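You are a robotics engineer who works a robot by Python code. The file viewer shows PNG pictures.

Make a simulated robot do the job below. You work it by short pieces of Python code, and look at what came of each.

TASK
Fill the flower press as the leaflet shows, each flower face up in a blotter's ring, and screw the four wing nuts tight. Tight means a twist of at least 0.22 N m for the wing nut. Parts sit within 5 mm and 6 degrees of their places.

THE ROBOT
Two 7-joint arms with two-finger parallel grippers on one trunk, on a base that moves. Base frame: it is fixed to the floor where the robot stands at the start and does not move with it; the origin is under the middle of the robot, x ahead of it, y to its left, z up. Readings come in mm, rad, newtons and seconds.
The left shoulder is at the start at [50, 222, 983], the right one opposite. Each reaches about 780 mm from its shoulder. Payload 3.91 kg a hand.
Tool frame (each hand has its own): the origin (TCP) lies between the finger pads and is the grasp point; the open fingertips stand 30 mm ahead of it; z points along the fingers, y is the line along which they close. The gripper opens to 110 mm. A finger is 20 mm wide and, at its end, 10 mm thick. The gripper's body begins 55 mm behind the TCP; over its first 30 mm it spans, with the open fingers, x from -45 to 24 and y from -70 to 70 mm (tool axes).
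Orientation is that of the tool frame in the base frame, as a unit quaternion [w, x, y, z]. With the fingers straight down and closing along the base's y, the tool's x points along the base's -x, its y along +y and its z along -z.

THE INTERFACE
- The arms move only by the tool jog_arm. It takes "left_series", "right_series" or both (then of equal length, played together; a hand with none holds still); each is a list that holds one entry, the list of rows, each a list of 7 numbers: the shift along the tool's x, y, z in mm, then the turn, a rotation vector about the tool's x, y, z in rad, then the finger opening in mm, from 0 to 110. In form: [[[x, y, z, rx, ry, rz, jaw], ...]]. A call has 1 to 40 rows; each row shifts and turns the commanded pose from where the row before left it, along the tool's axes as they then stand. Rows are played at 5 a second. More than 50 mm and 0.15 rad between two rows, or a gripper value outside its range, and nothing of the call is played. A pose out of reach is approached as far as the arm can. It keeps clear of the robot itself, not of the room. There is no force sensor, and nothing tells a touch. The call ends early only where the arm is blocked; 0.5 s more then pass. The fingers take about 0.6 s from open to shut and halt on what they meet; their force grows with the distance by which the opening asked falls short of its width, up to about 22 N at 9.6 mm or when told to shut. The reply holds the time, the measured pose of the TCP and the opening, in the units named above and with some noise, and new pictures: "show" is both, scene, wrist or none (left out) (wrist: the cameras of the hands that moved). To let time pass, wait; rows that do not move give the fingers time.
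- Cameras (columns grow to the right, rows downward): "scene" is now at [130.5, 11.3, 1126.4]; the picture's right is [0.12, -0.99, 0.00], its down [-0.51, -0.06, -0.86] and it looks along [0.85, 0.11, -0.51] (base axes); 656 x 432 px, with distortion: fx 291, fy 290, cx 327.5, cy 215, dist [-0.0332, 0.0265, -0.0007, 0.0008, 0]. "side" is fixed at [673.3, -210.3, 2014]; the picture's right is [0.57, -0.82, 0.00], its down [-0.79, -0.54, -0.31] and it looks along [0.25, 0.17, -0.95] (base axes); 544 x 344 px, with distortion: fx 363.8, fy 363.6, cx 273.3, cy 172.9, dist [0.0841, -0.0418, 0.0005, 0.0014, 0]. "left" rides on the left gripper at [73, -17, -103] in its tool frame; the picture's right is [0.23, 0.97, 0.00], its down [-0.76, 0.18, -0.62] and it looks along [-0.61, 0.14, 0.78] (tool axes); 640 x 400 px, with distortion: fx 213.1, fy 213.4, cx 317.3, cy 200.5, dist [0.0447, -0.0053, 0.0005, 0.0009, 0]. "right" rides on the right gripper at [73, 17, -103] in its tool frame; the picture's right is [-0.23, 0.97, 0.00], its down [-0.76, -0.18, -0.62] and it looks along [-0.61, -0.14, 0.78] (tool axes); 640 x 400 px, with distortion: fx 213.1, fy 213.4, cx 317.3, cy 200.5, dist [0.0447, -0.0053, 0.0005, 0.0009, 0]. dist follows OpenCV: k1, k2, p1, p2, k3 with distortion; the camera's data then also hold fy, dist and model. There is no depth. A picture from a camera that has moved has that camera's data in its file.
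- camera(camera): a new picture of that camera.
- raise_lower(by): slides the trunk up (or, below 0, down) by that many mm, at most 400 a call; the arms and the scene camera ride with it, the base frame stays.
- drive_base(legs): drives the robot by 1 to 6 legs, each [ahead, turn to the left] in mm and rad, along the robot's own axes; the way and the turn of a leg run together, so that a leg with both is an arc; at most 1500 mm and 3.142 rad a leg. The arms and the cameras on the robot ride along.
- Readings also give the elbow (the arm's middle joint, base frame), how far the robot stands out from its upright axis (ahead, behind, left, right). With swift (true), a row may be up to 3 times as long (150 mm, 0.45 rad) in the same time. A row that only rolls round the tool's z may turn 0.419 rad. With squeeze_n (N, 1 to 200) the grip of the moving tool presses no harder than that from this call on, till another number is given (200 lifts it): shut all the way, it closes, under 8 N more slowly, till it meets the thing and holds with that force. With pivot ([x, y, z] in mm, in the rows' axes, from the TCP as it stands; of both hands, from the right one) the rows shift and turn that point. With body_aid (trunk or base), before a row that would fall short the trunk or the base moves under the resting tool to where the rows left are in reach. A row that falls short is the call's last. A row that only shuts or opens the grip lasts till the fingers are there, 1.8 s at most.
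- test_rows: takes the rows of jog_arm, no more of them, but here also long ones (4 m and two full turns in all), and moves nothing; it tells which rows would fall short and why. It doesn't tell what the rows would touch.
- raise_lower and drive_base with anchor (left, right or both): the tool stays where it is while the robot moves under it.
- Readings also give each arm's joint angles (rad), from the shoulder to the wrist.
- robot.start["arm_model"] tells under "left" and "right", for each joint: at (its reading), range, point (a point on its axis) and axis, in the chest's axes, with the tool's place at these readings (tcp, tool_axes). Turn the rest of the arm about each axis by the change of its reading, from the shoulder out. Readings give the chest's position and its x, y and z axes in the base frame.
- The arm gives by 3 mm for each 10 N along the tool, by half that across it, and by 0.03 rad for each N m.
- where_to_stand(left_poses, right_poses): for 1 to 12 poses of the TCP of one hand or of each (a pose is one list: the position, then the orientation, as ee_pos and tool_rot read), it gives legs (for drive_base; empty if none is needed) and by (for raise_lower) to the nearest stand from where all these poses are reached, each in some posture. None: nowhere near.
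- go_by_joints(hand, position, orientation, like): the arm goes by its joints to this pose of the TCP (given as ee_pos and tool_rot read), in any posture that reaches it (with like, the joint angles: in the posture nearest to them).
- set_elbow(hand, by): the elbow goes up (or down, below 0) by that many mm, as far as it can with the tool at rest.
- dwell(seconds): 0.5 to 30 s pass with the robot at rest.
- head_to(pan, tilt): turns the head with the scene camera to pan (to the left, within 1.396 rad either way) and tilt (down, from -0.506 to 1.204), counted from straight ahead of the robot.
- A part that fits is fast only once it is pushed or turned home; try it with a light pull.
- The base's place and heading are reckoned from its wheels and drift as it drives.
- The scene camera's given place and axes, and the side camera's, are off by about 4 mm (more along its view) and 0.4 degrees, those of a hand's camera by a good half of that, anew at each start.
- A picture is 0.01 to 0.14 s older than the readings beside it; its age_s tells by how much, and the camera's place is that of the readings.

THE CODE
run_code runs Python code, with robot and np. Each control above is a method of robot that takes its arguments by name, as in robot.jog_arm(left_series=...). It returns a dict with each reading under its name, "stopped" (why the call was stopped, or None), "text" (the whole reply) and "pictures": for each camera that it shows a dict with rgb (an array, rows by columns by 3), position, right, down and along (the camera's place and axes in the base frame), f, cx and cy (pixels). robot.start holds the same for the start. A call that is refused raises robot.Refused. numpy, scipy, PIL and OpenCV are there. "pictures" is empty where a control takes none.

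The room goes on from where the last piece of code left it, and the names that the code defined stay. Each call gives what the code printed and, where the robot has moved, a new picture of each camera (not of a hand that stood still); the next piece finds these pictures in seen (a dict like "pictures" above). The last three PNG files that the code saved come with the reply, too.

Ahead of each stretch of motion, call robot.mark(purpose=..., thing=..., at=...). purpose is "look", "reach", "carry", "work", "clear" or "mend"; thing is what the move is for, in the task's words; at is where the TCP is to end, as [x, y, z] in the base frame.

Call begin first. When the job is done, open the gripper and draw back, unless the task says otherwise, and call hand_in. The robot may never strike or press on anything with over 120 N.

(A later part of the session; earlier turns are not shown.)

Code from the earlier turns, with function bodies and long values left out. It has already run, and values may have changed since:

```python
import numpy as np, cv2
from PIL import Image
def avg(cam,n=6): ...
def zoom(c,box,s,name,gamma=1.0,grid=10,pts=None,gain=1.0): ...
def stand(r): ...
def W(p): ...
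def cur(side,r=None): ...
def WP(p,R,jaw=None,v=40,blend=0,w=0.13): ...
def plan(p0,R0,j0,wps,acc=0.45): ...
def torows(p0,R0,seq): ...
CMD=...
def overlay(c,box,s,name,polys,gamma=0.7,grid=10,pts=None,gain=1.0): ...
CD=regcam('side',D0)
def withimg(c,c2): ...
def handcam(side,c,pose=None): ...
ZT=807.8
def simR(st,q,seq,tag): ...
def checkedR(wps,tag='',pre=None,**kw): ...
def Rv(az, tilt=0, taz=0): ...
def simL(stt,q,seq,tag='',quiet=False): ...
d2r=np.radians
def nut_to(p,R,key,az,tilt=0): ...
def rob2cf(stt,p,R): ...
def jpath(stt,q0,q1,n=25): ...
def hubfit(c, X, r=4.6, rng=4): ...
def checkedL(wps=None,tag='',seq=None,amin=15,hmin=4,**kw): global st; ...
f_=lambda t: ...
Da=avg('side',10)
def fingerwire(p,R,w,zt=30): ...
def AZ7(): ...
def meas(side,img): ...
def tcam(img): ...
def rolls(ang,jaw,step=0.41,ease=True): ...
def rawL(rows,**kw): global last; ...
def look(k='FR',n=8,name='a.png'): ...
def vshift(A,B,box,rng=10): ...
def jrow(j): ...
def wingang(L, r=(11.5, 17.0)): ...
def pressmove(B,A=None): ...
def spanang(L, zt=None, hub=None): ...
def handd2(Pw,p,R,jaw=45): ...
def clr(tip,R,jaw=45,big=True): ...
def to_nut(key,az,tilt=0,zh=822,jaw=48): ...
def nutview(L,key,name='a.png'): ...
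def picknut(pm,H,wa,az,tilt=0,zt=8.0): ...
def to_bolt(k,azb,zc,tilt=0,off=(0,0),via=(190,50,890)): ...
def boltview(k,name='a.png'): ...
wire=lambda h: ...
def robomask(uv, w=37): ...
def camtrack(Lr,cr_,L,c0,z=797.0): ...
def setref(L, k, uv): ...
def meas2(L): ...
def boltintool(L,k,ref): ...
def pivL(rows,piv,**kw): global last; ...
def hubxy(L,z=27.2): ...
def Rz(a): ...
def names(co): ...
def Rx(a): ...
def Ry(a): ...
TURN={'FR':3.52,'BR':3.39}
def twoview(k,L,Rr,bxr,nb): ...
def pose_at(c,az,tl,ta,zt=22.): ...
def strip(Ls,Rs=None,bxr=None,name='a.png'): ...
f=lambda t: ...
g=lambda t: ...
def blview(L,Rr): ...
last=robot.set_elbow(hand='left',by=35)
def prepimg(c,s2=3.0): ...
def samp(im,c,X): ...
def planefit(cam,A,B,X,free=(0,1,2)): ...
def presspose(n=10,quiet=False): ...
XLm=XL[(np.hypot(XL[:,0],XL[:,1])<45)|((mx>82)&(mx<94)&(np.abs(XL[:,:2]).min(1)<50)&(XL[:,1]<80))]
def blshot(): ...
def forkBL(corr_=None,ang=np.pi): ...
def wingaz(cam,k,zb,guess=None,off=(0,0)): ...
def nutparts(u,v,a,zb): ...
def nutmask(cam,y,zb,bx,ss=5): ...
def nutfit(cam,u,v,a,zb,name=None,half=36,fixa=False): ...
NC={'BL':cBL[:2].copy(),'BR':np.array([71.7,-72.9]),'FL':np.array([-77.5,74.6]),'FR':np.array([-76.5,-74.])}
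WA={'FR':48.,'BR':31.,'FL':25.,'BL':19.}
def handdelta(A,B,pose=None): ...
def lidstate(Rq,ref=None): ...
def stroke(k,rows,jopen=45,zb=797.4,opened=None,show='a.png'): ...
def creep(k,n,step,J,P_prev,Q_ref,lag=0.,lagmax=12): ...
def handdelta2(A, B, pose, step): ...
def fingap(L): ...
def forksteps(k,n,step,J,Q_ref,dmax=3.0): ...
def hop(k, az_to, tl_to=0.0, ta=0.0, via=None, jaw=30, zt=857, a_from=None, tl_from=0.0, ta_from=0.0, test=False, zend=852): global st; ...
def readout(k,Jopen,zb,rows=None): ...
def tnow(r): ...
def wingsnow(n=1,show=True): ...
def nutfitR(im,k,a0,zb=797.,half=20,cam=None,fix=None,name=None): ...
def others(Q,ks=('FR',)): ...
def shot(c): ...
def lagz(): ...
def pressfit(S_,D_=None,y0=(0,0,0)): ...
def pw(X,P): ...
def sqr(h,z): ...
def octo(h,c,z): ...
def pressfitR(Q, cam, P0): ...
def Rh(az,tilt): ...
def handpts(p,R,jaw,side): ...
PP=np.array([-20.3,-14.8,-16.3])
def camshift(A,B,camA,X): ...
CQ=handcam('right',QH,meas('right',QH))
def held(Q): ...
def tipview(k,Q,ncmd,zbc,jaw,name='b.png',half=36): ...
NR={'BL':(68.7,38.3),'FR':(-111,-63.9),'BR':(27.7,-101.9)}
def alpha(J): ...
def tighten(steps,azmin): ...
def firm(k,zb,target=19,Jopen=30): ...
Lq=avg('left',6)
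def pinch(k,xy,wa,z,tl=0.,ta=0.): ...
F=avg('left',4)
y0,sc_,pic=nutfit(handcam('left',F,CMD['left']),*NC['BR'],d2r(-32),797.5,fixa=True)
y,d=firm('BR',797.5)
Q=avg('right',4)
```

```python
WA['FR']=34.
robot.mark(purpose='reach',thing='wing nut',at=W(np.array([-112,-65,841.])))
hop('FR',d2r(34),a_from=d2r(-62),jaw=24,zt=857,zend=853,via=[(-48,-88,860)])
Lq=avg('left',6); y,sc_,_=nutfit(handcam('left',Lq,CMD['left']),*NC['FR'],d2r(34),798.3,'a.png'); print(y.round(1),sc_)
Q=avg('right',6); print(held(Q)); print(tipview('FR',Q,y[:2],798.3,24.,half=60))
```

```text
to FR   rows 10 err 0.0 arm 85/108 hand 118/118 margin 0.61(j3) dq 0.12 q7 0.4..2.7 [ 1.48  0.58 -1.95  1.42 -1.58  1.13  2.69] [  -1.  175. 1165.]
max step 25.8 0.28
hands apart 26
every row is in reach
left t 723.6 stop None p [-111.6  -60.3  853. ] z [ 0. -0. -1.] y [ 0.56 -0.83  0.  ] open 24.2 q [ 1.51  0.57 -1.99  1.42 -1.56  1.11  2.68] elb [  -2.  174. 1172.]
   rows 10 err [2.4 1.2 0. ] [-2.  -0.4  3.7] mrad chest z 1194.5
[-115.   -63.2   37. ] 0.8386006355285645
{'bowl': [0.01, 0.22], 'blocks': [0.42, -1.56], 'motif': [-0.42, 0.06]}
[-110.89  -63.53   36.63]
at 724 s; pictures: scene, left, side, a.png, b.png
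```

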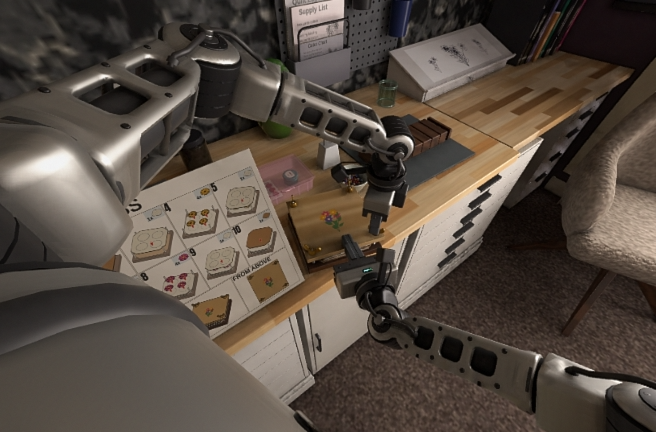

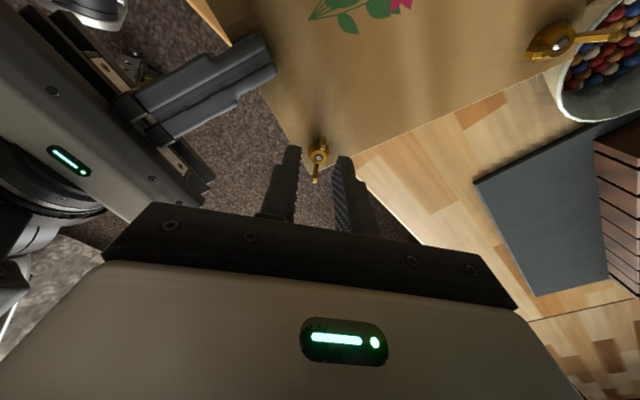

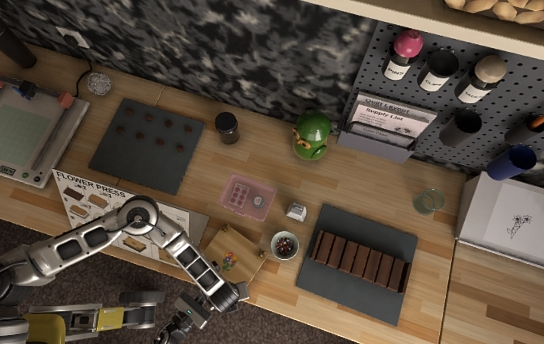

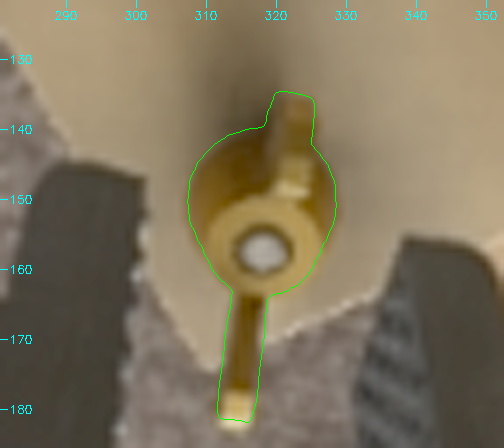

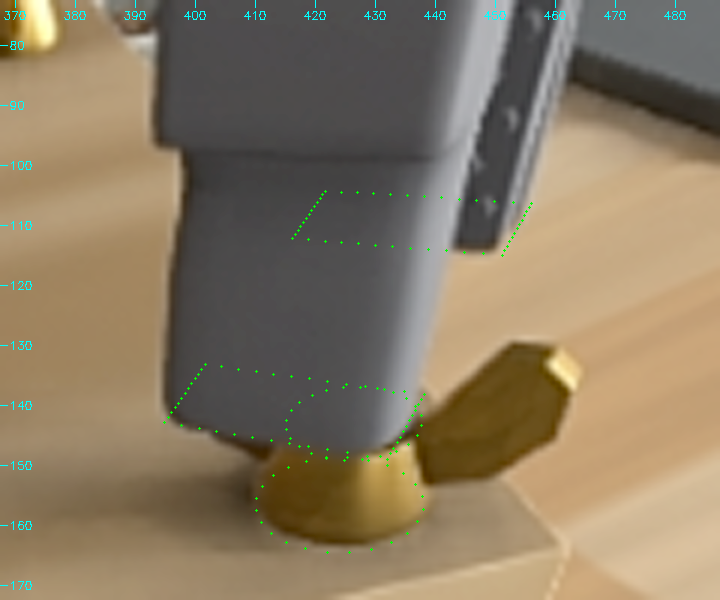

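```python
pinch('FR',(-115.2,-63.3),36.5,841.2)
robot.mark(purpose='work',thing='wing nut',at=W(CMD['left'][0]))
tot=tighten([0.5]*9,-2.0)
Q=avg('right',3); print(held(Q)); zoom(Q,(190,40,480,220),4,'b.png',0.7,grid=20)
```

```text
down    rows 3 err 0.0 arm 108/108 hand 116/116 margin 0.57(j3) dq 0.01 q7 2.7..2.7 [ 1.48  0.55 -2.    1.39 -1.56  1.09  2.72] [  -7.  170. 1163.]
left t 724.9 stop None p [-113.5  -62.6  840.5] z [ 0. -0. -1.] y [ 0.59 -0.8   0.  ] open 13.1 q [ 1.48  0.55 -2.    1.39 -1.57  1.09  2.72] elb [  -6.  172. 1162.]
   rows 3 err [ 1.7  0.7 -0.7] [-1.1 -4.3 -0.5] mrad chest z 1194.5
t 726.1 p [-113.4  -62.8  840.1] err [ 1.8  0.5 -1.1] rot err mrad [-3.  1. -2.] az 37 open 2.7 q [ 1.48  0.55 -2.    1.39 -1.57  1.09  2.72]
t 726.9 p [-113.4  -62.5  840. ] err [ 1.8  0.8 -1.2] rot err mrad [-2. -0. -5.] az 8 open 3.5 q [ 1.48  0.55 -2.    1.38 -1.56  1.08  2.22]
   turned 29 opening 3.5 alpha 1 lag 5
t 727.9 p [-113.6  -62.4  840. ] err [ 1.6  0.9 -1.2] rot err mrad [-4.  0. -6.] az -19 open 5.0 q [ 1.47  0.55 -1.99  1.38 -1.57  1.09  1.75]
   turned 56 opening 5.0 alpha 6 lag 6
t 728.7 p [-113.6  -62.4  840. ] err [ 1.6  0.9 -1.2] rot err mrad [ 5.  3. -4.] az -42 open 7.3 q [ 1.47  0.55 -1.99  1.38 -1.57  1.1   1.34]
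   turned 79 opening 7.3 alpha 12 lag 4
t 729.5 p [-113.7  -62.1  840. ] err [ 1.5  1.2 -1.2] rot err mrad [  5.  -4. -10.] az -58 open 9.2 q [ 1.46  0.55 -1.98  1.38 -1.57  1.1   1.05]
   turned 96 opening 9.2 alpha 17 lag 10
t 730.4 p [-113.3  -62.1  840. ] err [ 1.9  1.2 -1.2] rot err mrad [-4. -3. -7.] az -70 open 10.2 q [ 1.47  0.55 -2.    1.38 -1.56  1.09  0.84]
   turned 107 opening 10.2 alpha 19 lag 7
t 731.0 p [-113.8  -63.1  840.4] err [ 1.4  0.2 -0.8] rot err mrad [ 1. -3. -9.] az -80 open 11.3 q [ 1.47  0.55 -1.99  1.37 -1.56  1.09  0.68]
   turned 117 opening 11.3 alpha 22 lag 9
t 732.1 p [-113.9  -63.2  840.4] err [ 1.3  0.1 -0.8] rot err mrad [ 2. -4. -7.] az -87 open 11.8 q [ 1.47  0.55 -1.99  1.37 -1.57  1.09  0.56]
   turned 124 opening 11.8 alpha 23 lag 7
t 732.7 p [-113.9  -63.1  840.4] err [ 1.3  0.2 -0.8] rot err mrad [  0.  -6. -11.] az -93 open 12.3 q [ 1.46  0.55 -1.99  1.37 -1.57  1.09  0.44]
   turned 130 opening 12.3 alpha 24 lag 11
t 733.3 p [-113.9  -63.   840.4] err [ 1.3  0.3 -0.8] rot err mrad [  3.  -6. -10.] az -100 open 12.3 q [ 1.46  0.55 -1.98  1.38 -1.57  1.1   0.33]
   turned 137 opening 12.3 alpha 24 lag 10
{'bowl': [0.03, 0.03], 'blocks': [0.74, 6.95], 'motif': [-0.02, -0.02]}
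at 733 s; pictures: scene, left, side, b.png
```

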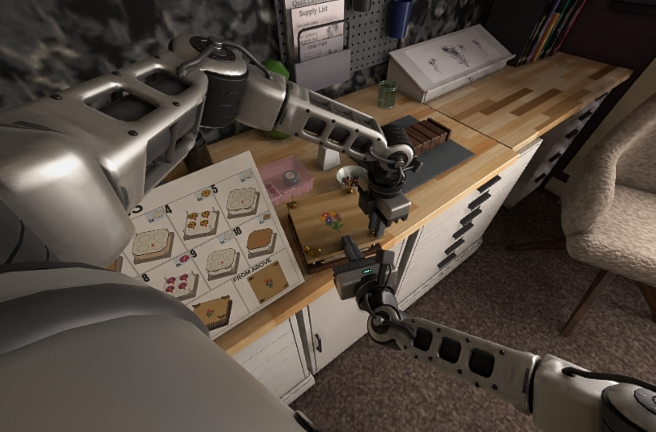

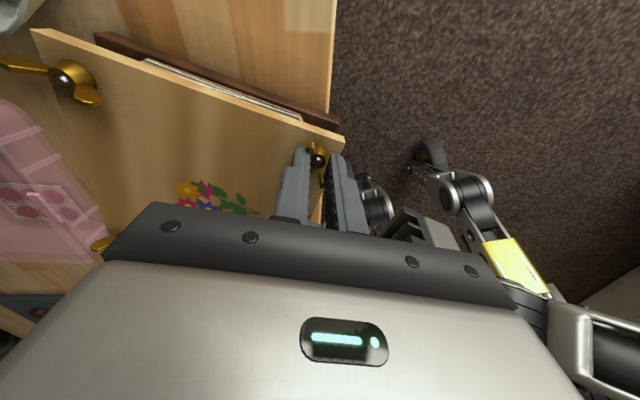

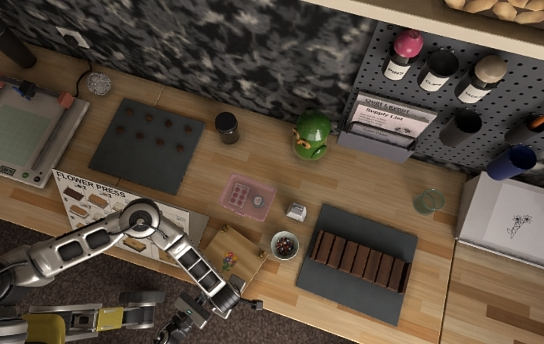

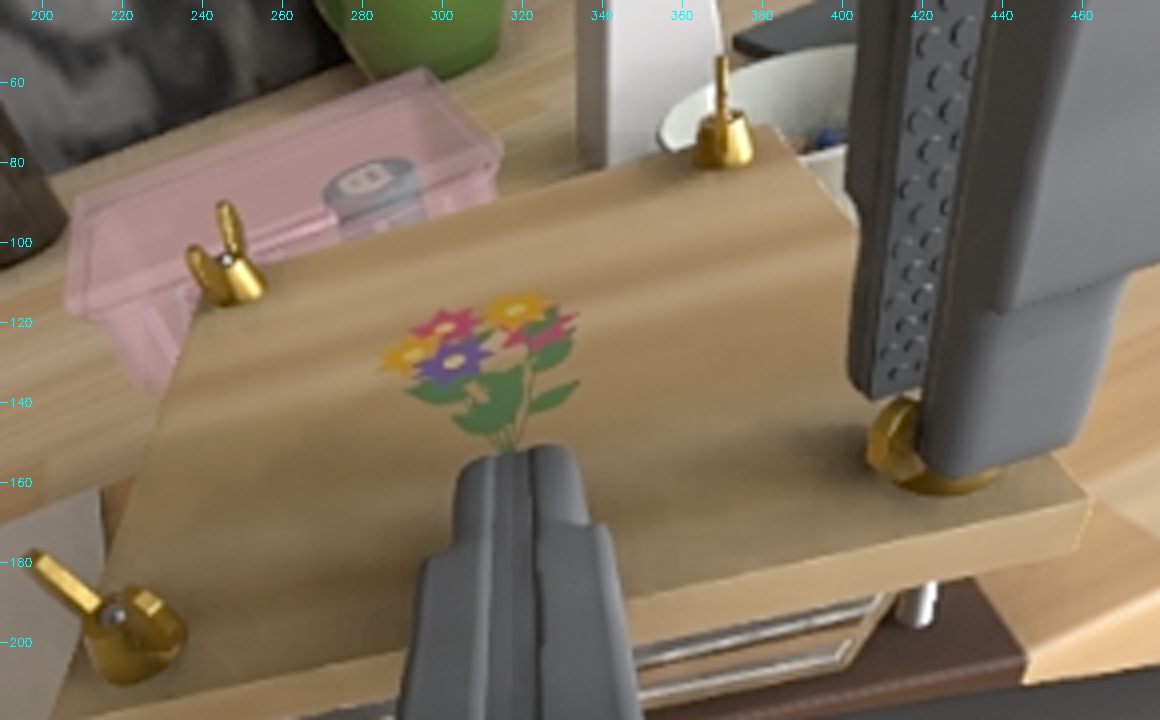

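```python
rawL(rolls(0.1,0,ease=False),squeeze_n=200); print('opening',last['left_opening'],'lag',round(lagz()))
for i in range(5):
    if lagz()>21 or last['left_opening']>14.5: break
    a=max(0.15,0.45-d2r(alpha(last['left_opening'])))
    rawL(rolls(a,0,ease=False)); Q=shot('right'); print('   opening',last['left_opening'],'alpha',round(alpha(last['left_opening'])),'lag',round(lagz()),held(Q)['bowl'],held(Q)['motif'])
    if np.abs(held(Q)['motif']).max()>1.5: break
Q=avg('right',3); zoom(Q,(190,40,480,220),4,'b.png',0.7,grid=20)
```

```text
t 734.0 p [-114.   -62.8  840.4] err [ 1.2  0.5 -0.8] rot err mrad [  5.  -6. -18.] az -105 open 10.3 q [ 1.46  0.55 -1.98  1.38 -1.58  1.1   0.24]
opening 10.3 lag 18
t 735.0 p [-113.9  -62.8  840.4] err [ 1.3  0.5 -0.8] rot err mrad [  1.  -2. -21.] az -114 open 13.7 q [ 1.46  0.55 -1.98  1.37 -1.58  1.1   0.09]
   opening 13.7 alpha 27 lag 21 [0.17, 0.01] [-0.0, 0.03]
t 736.0 p [-112.4  -62.   839.3] err [ 2.8  1.3 -1.9] rot err mrad [ -2.  -4. -24.] az -122 open 17.7 q [ 1.46  0.55 -1.98  1.38 -1.58  1.1  -0.06]
   opening 17.7 alpha 35 lag 24 [0.14, -0.13] [1.14, -0.66]
at 736 s; pictures: scene, left, side, b.png
```

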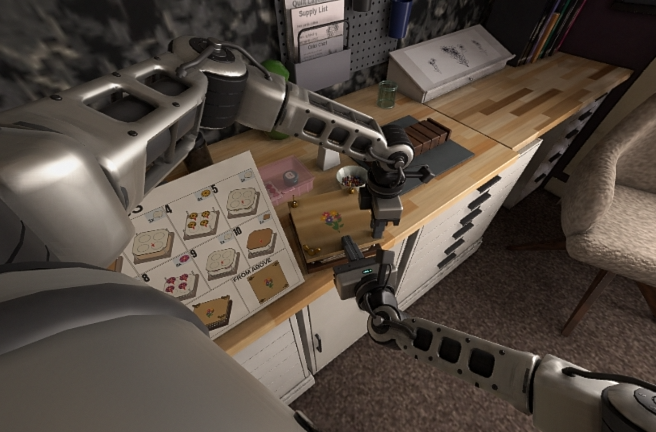

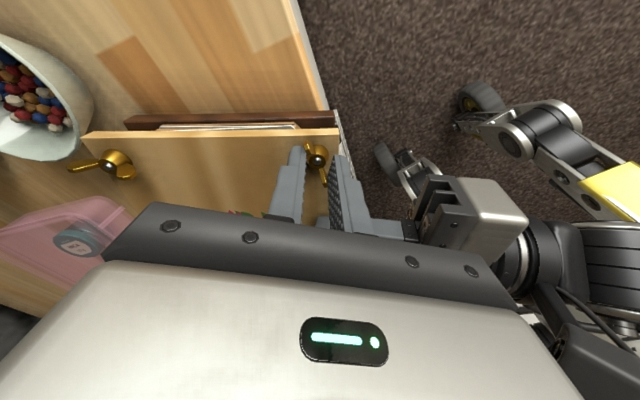

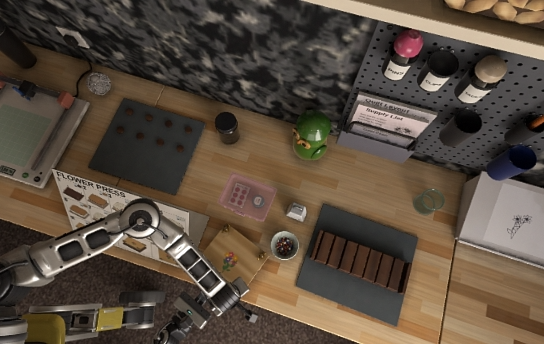

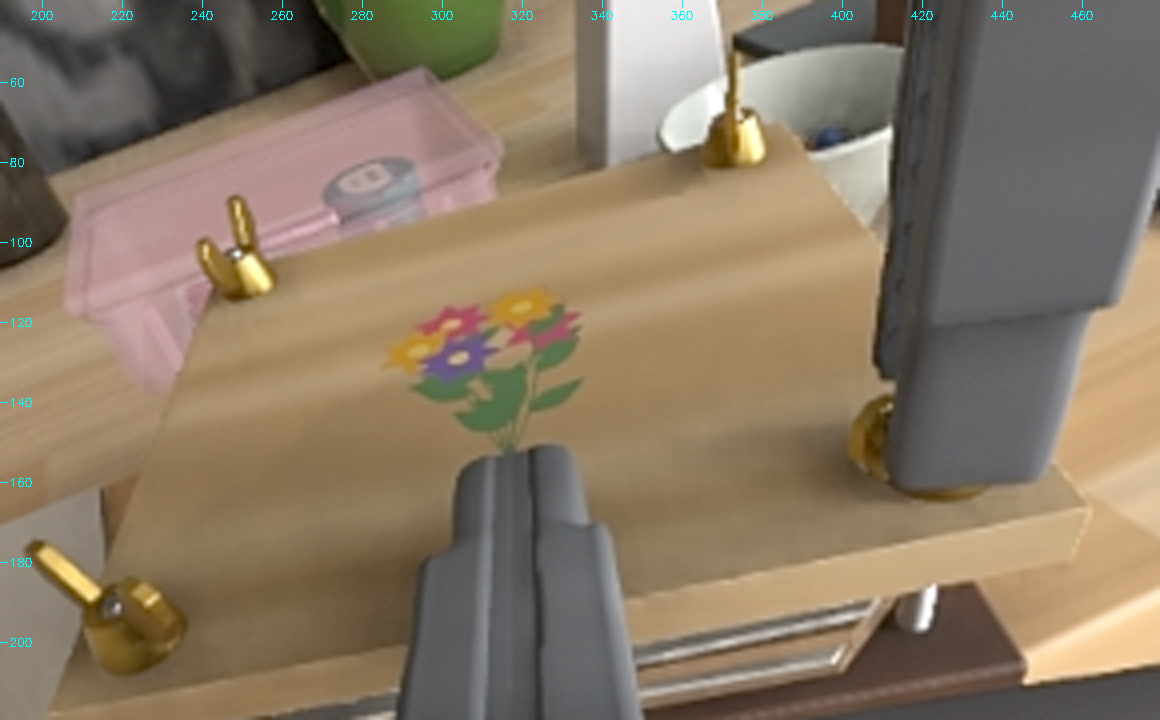

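```python
y,d=readout('FR',30,798.0); WA['FR']=y[2]
Q=avg('right',6); print(held(Q)); Qa=Q
S_=avg('scene',8); D_=avg('side',12); print([o.round(1) for o in pressfit(S_,None,(-20,-17,-17))])
cq=withimg(CQ,Q); overlay(cq,(170,40,490,230),4,'b.png',[pw(sqr(90,796.3),PP)],pts=pw([[74*a,74*b,ZT] for a in (1,-1) for b in (1,-1)],PP),gamma=0.7,grid=20)
```

```text
t 736.6 p [-113.4  -62.5  840.5] err [ 1.8  0.8 -0.7] rot err mrad [-2. -4.  1.] az -124 open 29.5 q [ 1.46  0.55 -1.97  1.38 -1.58  1.1  -0.09]
FR opening 17.7 spring-back mm [ 0.24 -0.97 -0.32] mrad [ 0.8  0.8 23.8] => 0.79 N m (pts 495 ) nut [-115.2  -63.2   95. ]
{'bowl': [0.15, -0.06], 'blocks': [-5.57, 0.74], 'motif': [1.11, -0.63]}
[array([-20.6, -11.2, -17.2])]
at 737 s; pictures: scene, left, side, a.png, b.png
```

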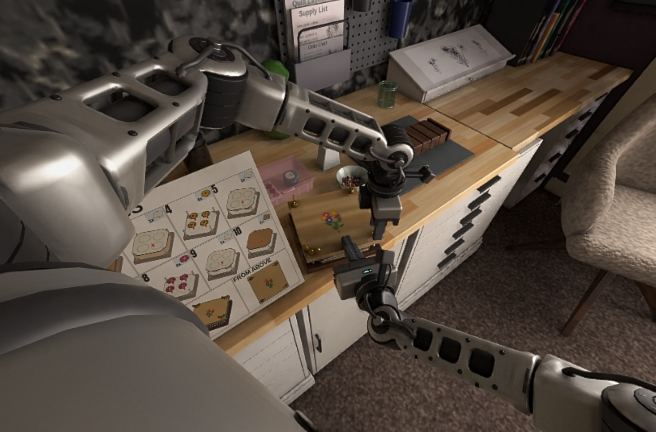

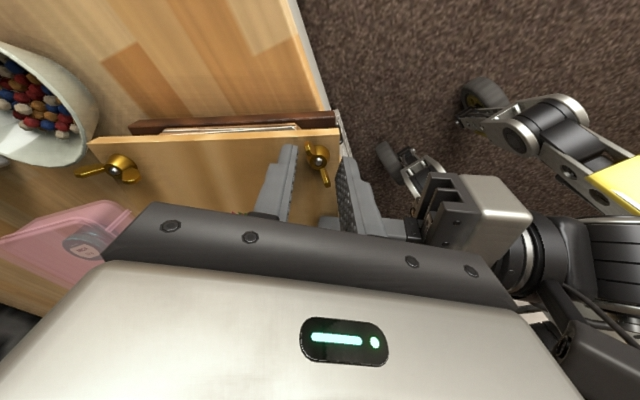

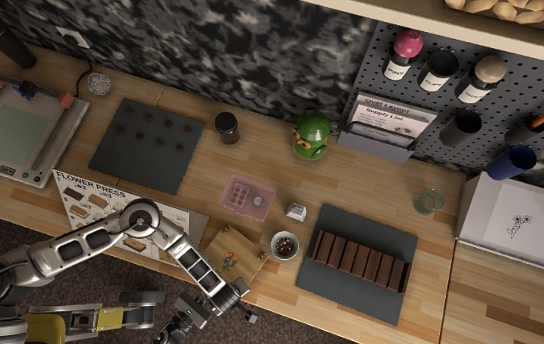

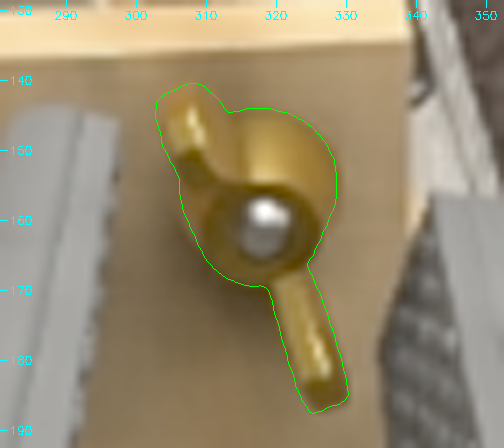

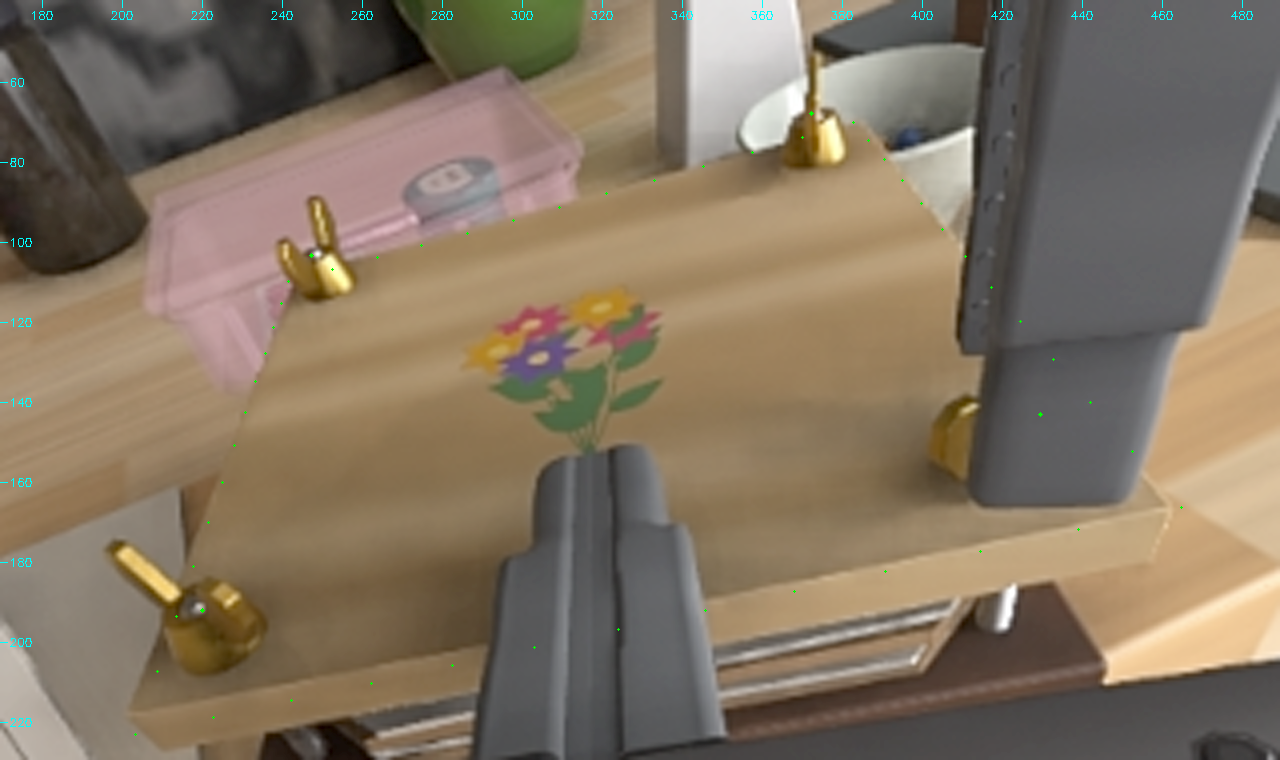

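```python
PP=np.array([-19.8,-14.0,-17.3]); NC['FL']=np.array([-71.3,78.5]); WA['FL']=33.; NR['FL']=(-69.,78.7)
robot.mark(purpose='reach',thing='wing nut',at=W(np.array([-70,78,841.])))
hop('FL',d2r(-147),d2r(4),d2r(-100),a_from=d2r(-124),jaw=24,zt=858,zend=853,via=[(-72,-35,866),(-58,35,866)])
Lq=avg('left',6); y,sc_,_=nutfit(handcam('left',Lq,CMD['left']),*NC['FL'],d2r(33),797.,'a.png'); print(y.round(1),sc_)
Q=avg('right',6); print(held(Q)); print(tipview('FL',Q,y[:2],797.,24.,half=60))
```

```text
to FL   rows 8 err 0.0 arm 85/85 hand 31/31 margin 0.47(j3) dq 0.13 q7 -0.4..-0.1 [ 1.55  0.97 -2.1   1.89 -1.73  1.13 -0.38] [  57.  276. 1186.]
max step 35.2 0.1
hands apart 14
every row is in reach
left t 738.5 stop None p [-69.7  77.9 854.2] z [ 0.02  0.07 -1.  ] y [-0.54  0.84  0.05] open 23.7 q [ 1.56  0.98 -2.1   1.89 -1.73  1.13 -0.38] elb [  59.  280. 1184.]
   rows 8 err [2.1 2.2 1.3] [ 1.2 -4.1 -1.5] mrad chest z 1197.9
[-70.6  77.7  36.4] 0.7760430574417114
{'bowl': [0.26, -0.17], 'blocks': [0.26, -0.16], 'motif': [1.08, -0.57]}
[-67.86  78.24  35.32]
at 739 s; pictures: scene, left, side, a.png, b.png
```

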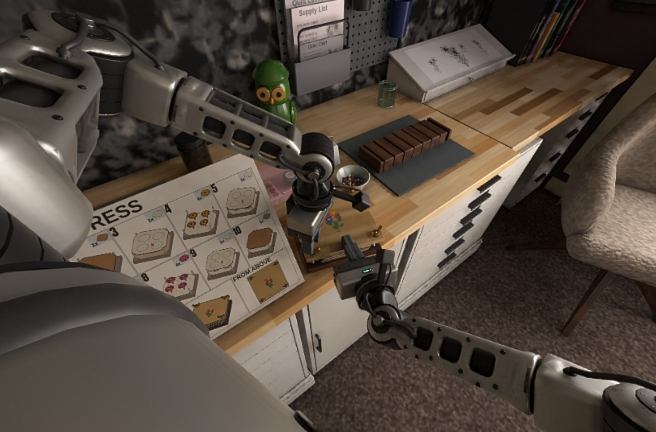

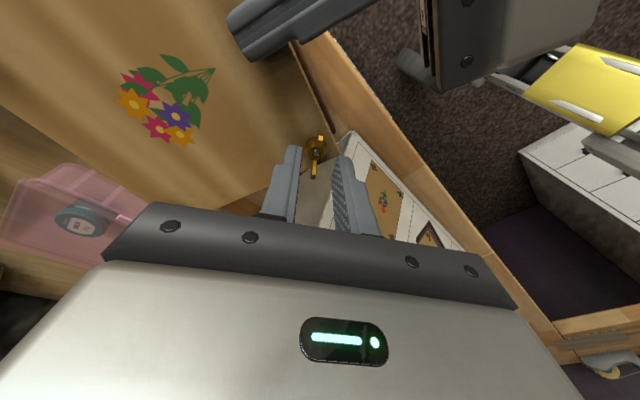

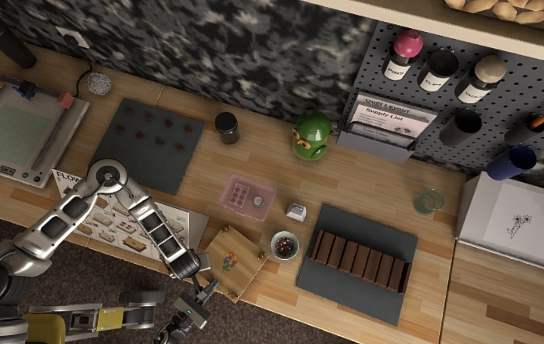

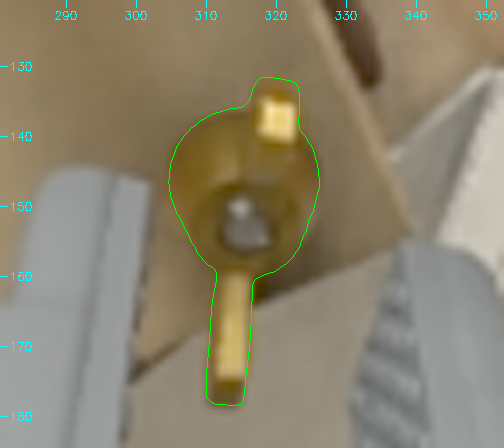

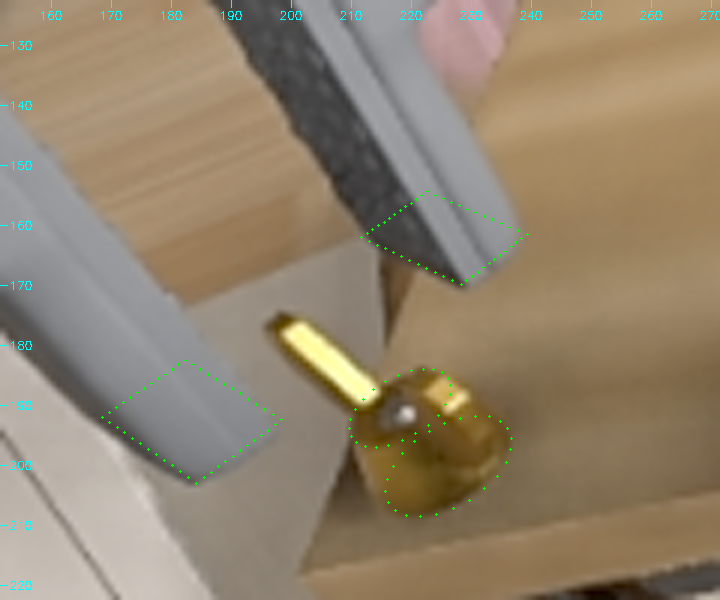

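```python
pinch('FL',(-70.6,77.7),36.-180,840.2,d2r(4),d2r(-100))
robot.mark(purpose='work',thing='wing nut',at=W(CMD['left'][0]))
Qb=avg('right',4)
rawL(rolls(0.16,0,ease=False),squeeze_n=200); print('opening',last['left_opening'],'alpha',round(alpha(last['left_opening'])),'lag',round(lagz()))
Qc=avg('right',4); print(held(Qc))
Image.fromarray(np.concatenate([zoom(x,(175,150,255,225),8,'b.png',0.7) for x in (Qb,Qc)],1)).save('b.png')
```

```text
down    rows 3 err 0.0 arm 78/78 hand 26/26 margin 0.46(j3) dq 0.01 q7 -0.4..-0.3 [ 1.52  0.96 -2.1   1.86 -1.75  1.1  -0.33] [  56.  273. 1179.]
left t 739.8 stop None p [-70.7  76.8 838.9] z [ 0.01  0.07 -1.  ] y [-0.58  0.81  0.05] open 12.9 q [ 1.52  0.96 -2.1   1.86 -1.75  1.1  -0.34] elb [  58.  273. 1177.]
   rows 3 err [ 0.2  1.  -1.2] [ 1.6 -2.2 -3.6] mrad chest z 1197.9
t 740.7 p [-70.1  77.4 839.3] err [ 0.9  1.5 -0.8] rot err mrad [ 3. -4. -0.] az -144 open 2.8 q [ 1.52  0.96 -2.1   1.87 -1.75  1.1  -0.33]
t 741.3 p [-70.1  77.4 839.4] err [ 0.9  1.5 -0.7] rot err mrad [  1.  -1. -16.] az -152 open 4.9 q [ 1.54  0.96 -2.13  1.86 -1.74  1.09 -0.48]
opening 4.9 alpha 5 lag 16
{'bowl': [-0.17, -0.19], 'blocks': [-0.17, -0.19], 'motif': [0.64, -0.64]}
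at 741 s; pictures: scene, left, side, b.png
```

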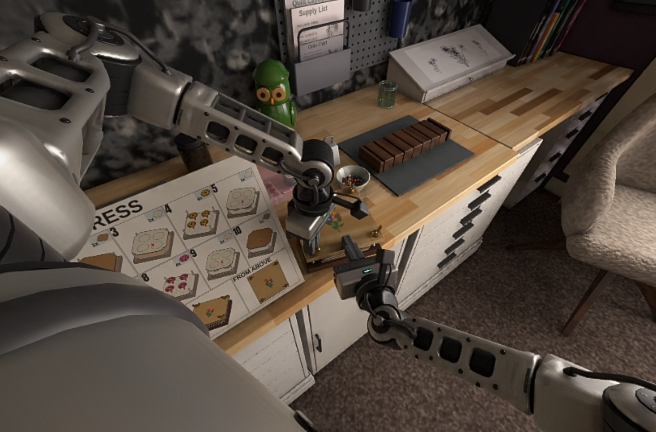

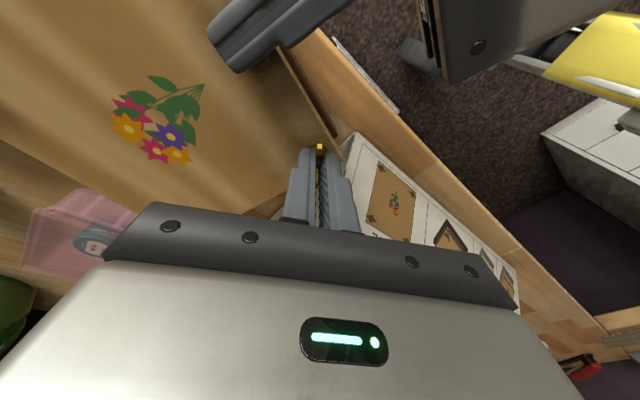

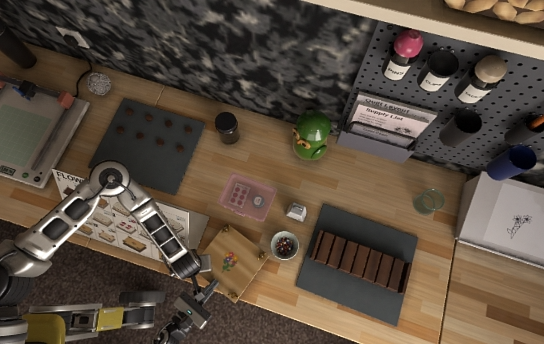

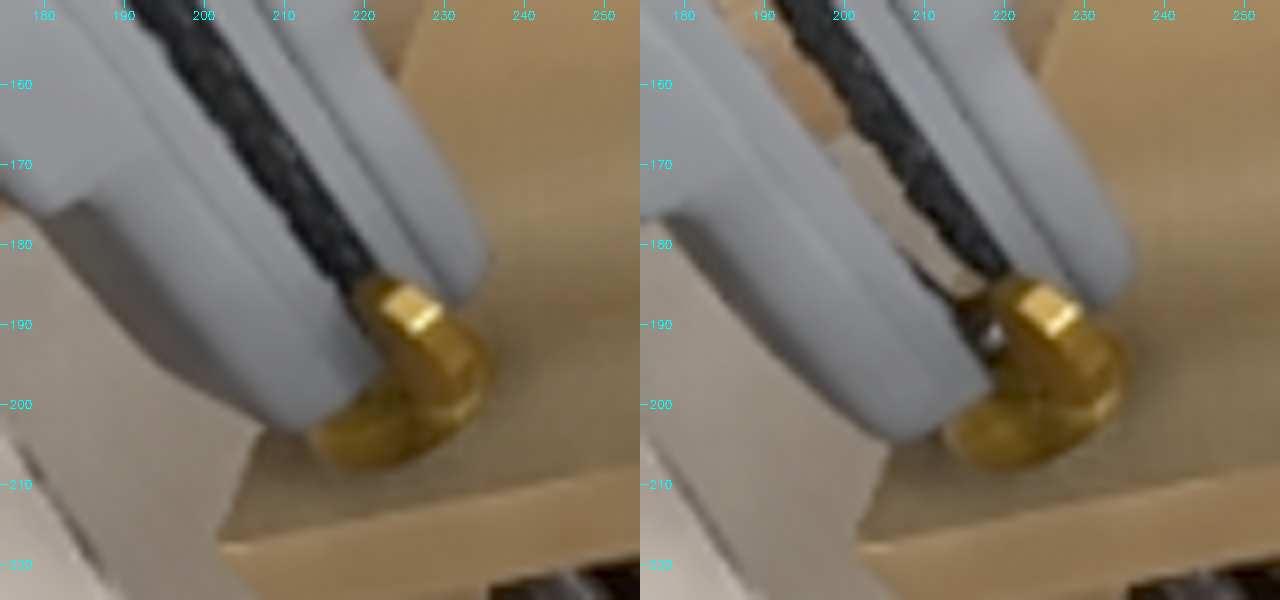

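```python
robot.mark(purpose='mend',thing='flower press',at=W(pw([[-125,-42,800]],PP)[0]))
rawL(jrow(0),squeeze_n=8)
def tipR(uv,z,P,az): 
    R=Rh(d2r(az),d2r(11)); return pw([[uv[0],uv[1],z]],P)[0]-30*R[:,2],R
p,R=CMD['right']
w=[WP(p+[-2,0,10],R,0,v=8,blend=4),WP(*tipR((-108,-25),813,PP,-19),0,v=20,blend=10),WP(*tipR((-106,-42),796,PP,-18),0,v=14,blend=5),WP(*tipR((-97,-42),794.5,PP,-17.5),0,v=8)]
seq=plan(p,R,0,w); print('hands apart',min(handd2(handpts(a,b,0,'right'),*CMD['left'],6).min() for a,b,_ in seq))
st=stand(last); checkedR(w,'front',gain=0.0)
Q=avg('right',8); S_=avg('scene',8); D_=avg('side',14)
cq=handcam('right',Q,CMD['right']); overlay(cq,(130,50,470,230),4,'b.png',[pw(sqr(90,796.3),PP)],pts=pw([[74*a,74*b,ZT] for a in (1,-1) for b in (1,-1)],PP),gamma=0.7,grid=20)
overlay(withimg(CD,D_),(175,210,285,315),8,'a.png',[pw(sqr(90,796.3),PP)],gamma=0.8)
print([o.round(1) for o in pressfit(S_,None,PP)])
```

```text
t 741.9 p [-70.2  77.3 839.3] err [ 0.8  1.4 -0.8] rot err mrad [ 0. -4. -2.] az -153 open 6.0 q [ 1.54  0.95 -2.13  1.86 -1.74  1.09 -0.48]
hands apart 37.69440385920566
front  rows 7 err 0.0 margin 0.34 dq 0.08 wrist r 304 [ 0.91  0.03 -2.    1.16 -1.13 -0.63 -0.77] [-561.    7. 1008.]
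right t 743.7 stop None p [-151.8  -17.1  801.7] z [ 0.94 -0.3  -0.18] y [-0.3  -0.95 -0.  ] open 0.4 q [ 0.9   0.04 -1.99  1.16 -1.13 -0.62 -0.78] elb [-563.    7. 1008.]
   rows 7 err [ 1.2 -0.7  1.5] [-0.8 -6.3 -4.2] mrad chest z 1198.3
[array([-20.8, -16.4, -21.6])]
at 744 s; pictures: scene, right, side, b.png, a.png
```

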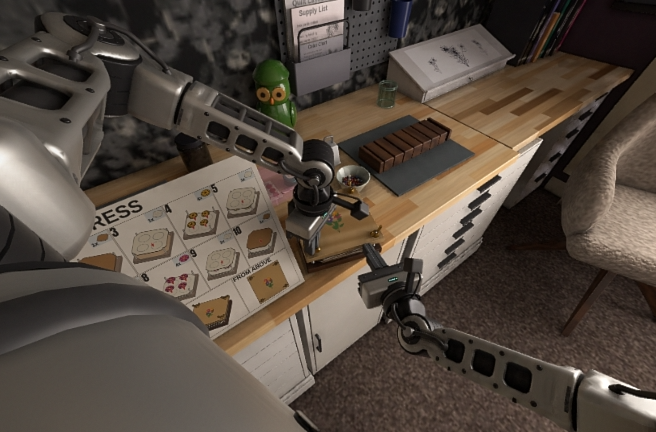

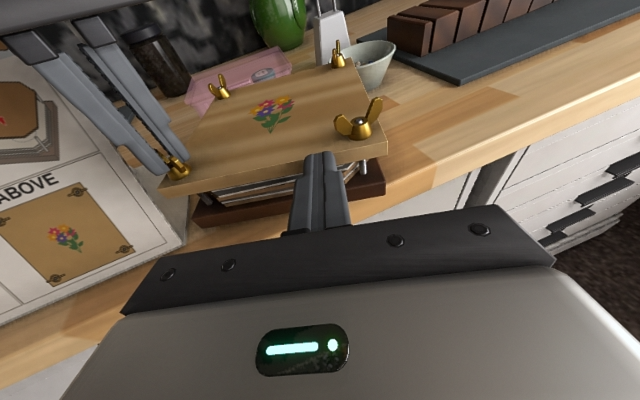

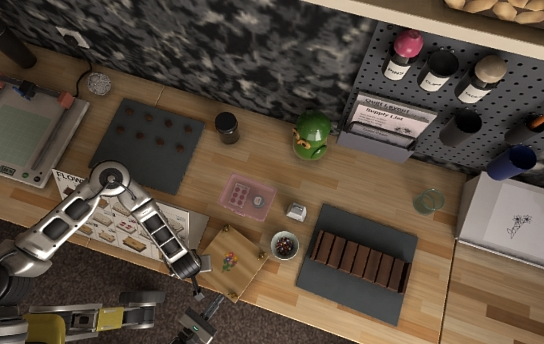

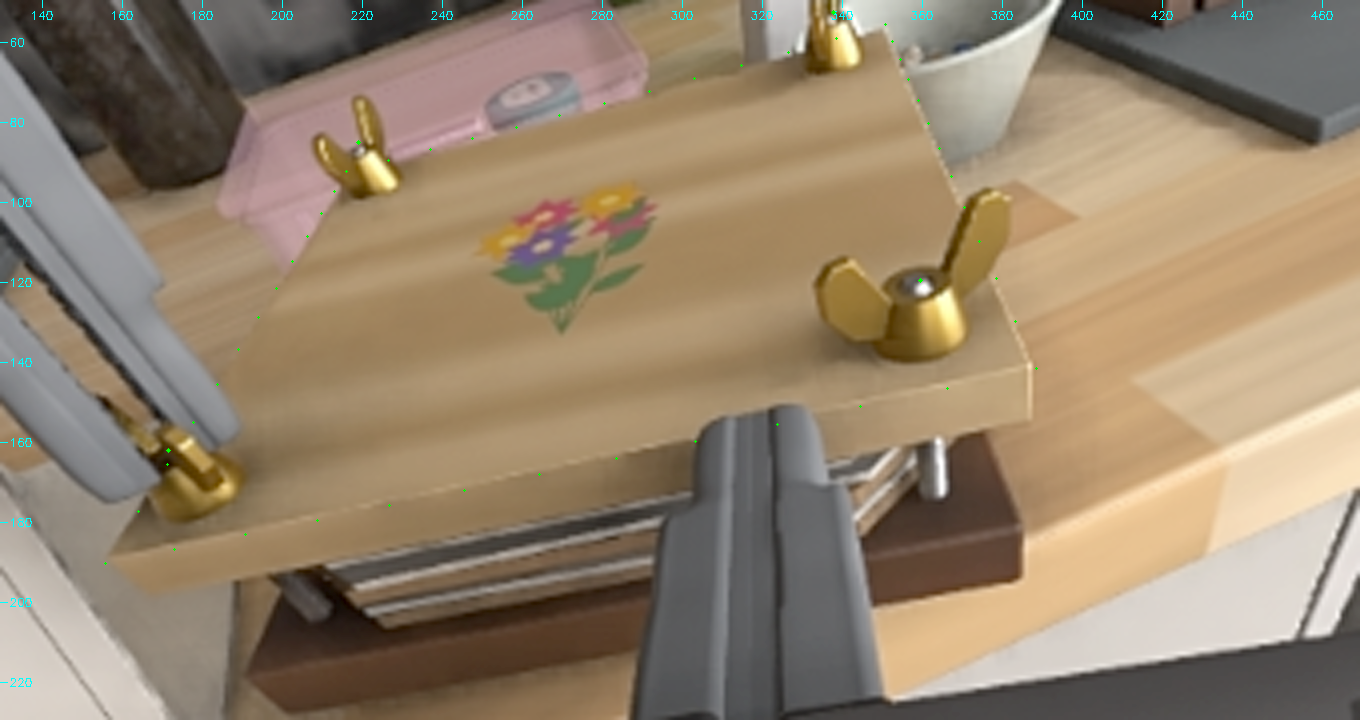

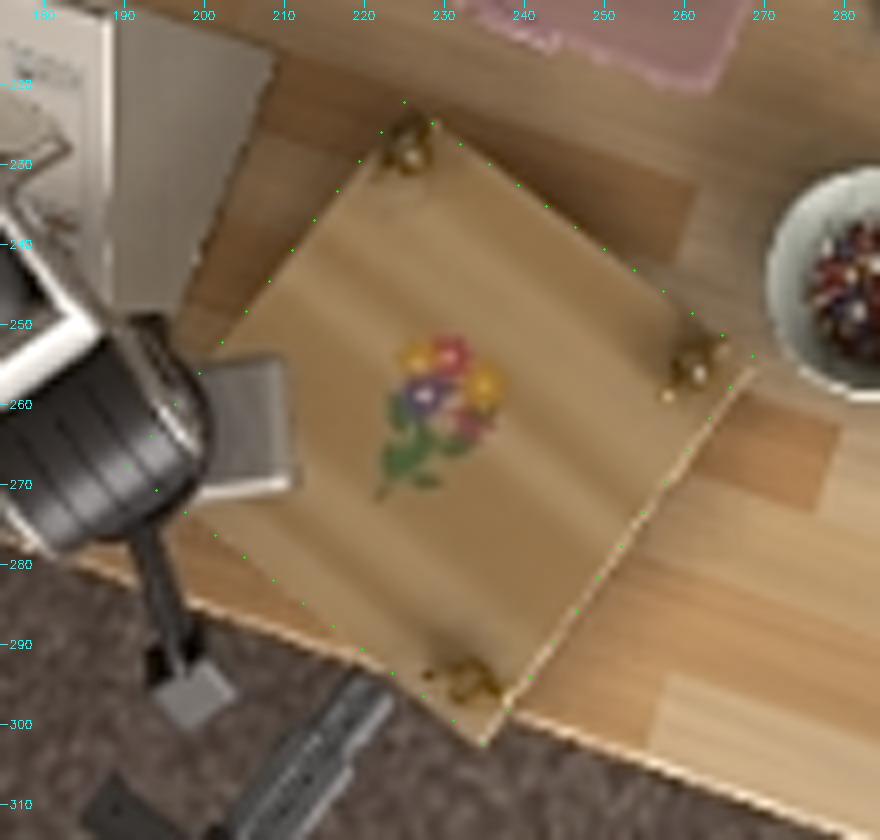

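```python
FL0=pw([[-74,74,0]],PP)[0][:2]; FL1=np.array([-74.,74.])
def Pt(t):
    th=PP[2]*(1-t); c=FL0+(FL1-FL0)*t-(Rz(d2r(th))@[-74,74,0])[:2]; return np.array([c[0],c[1],th])
ts=[0,0.04,0.13,0.26,0.41,0.56,0.71,0.84,0.94,1.0]; pL,RL=CMD['left']; cL=pL+26.7*RL[:,2]
sR=[];sL=[]
for i,t in enumerate(ts):
    a,b=tipR((-92.5 if i==0 else -90.6-0.5*t,-42),794.5,Pt(t),-17.5+11.5*t); sR.append((a,b,0.))
    Rl=Rz(d2r(12)*t)@RL; sL.append((cL+np.r_[(FL1-FL0)*t,0]-26.7*Rl[:,2],Rl,0.))
st=stand(last); simR(st,last['right_joint angles'],sR,'push'); simL(st,last['left_joint angles'],sL,'pivot')
print('hands apart',min(handd2(handpts(a[0],a[1],0,'right'),b[0],b[1],8).min() for a,b in zip(sR,sL)))
rR,rL=torows(*CMD['right'],sR),torows(*CMD['left'],sL); tr=robot.test_rows(left_series=[rL],right_series=[rR])['text']; print(tr); assert 'every row' in tr
robot.mark(purpose='mend',thing='flower press',at=W(sR[-1][0]))
last=robot.jog_arm(left_series=[rL],right_series=[rR]); print(last['stopped'],last['left_opening'])
CMD['right']=sR[-1][:2]; CMD['left']=sL[-1][:2]; print((cur('right')[0]-CMD['right'][0]).round(1),(cur('left')[0]-CMD['left'][0]).round(1),lagz())
Q=avg('right',8); D_=avg('side',14); S_=avg('scene',6)
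cq=handcam('right',Q,CMD['right']); overlay(cq,(130,50,470,230),4,'b.png',[sqr(90,796.3)],pts=np.array([[74*a,74*b,ZT] for a in (1,-1) for b in (1,-1)]),gamma=0.7,grid=20)
overlay(withimg(CD,D_),(175,205,285,310),8,'a.png',[sqr(90,796.3)],gamma=0.8)
print('side',planefit(CD,Da,D_,XLm).round(2),[o.round(1) for o in pressfit(S_,None,(0,0,0))])
```

```text
push   rows 10 err 0.0 margin 0.29 dq 0.11 wrist r 328 [ 1.01 -0.11 -2.16  0.84 -1.61 -0.54 -0.09] [-517.    9. 1031.]
pivot   rows 10 err 0.0 arm 79/80 hand 23/33 margin 0.44(j3) dq 0.01 q7 -0.5..-0.3 [ 1.53  0.94 -2.11  1.85 -1.72  1.09 -0.28] [  54.  267. 1180.]
hands apart 63.426454447932244
every row is in reach
None 6.7
[-3.3 -1.1  0.9] [ 4.2 -0.7 -0.6] 6.367123705245336
side [-0.66 -9.14 -7.17] [array([ -4.5,   0.3, -10.9])]
at 746 s; pictures: scene, right, left, side, b.png, a.png
```

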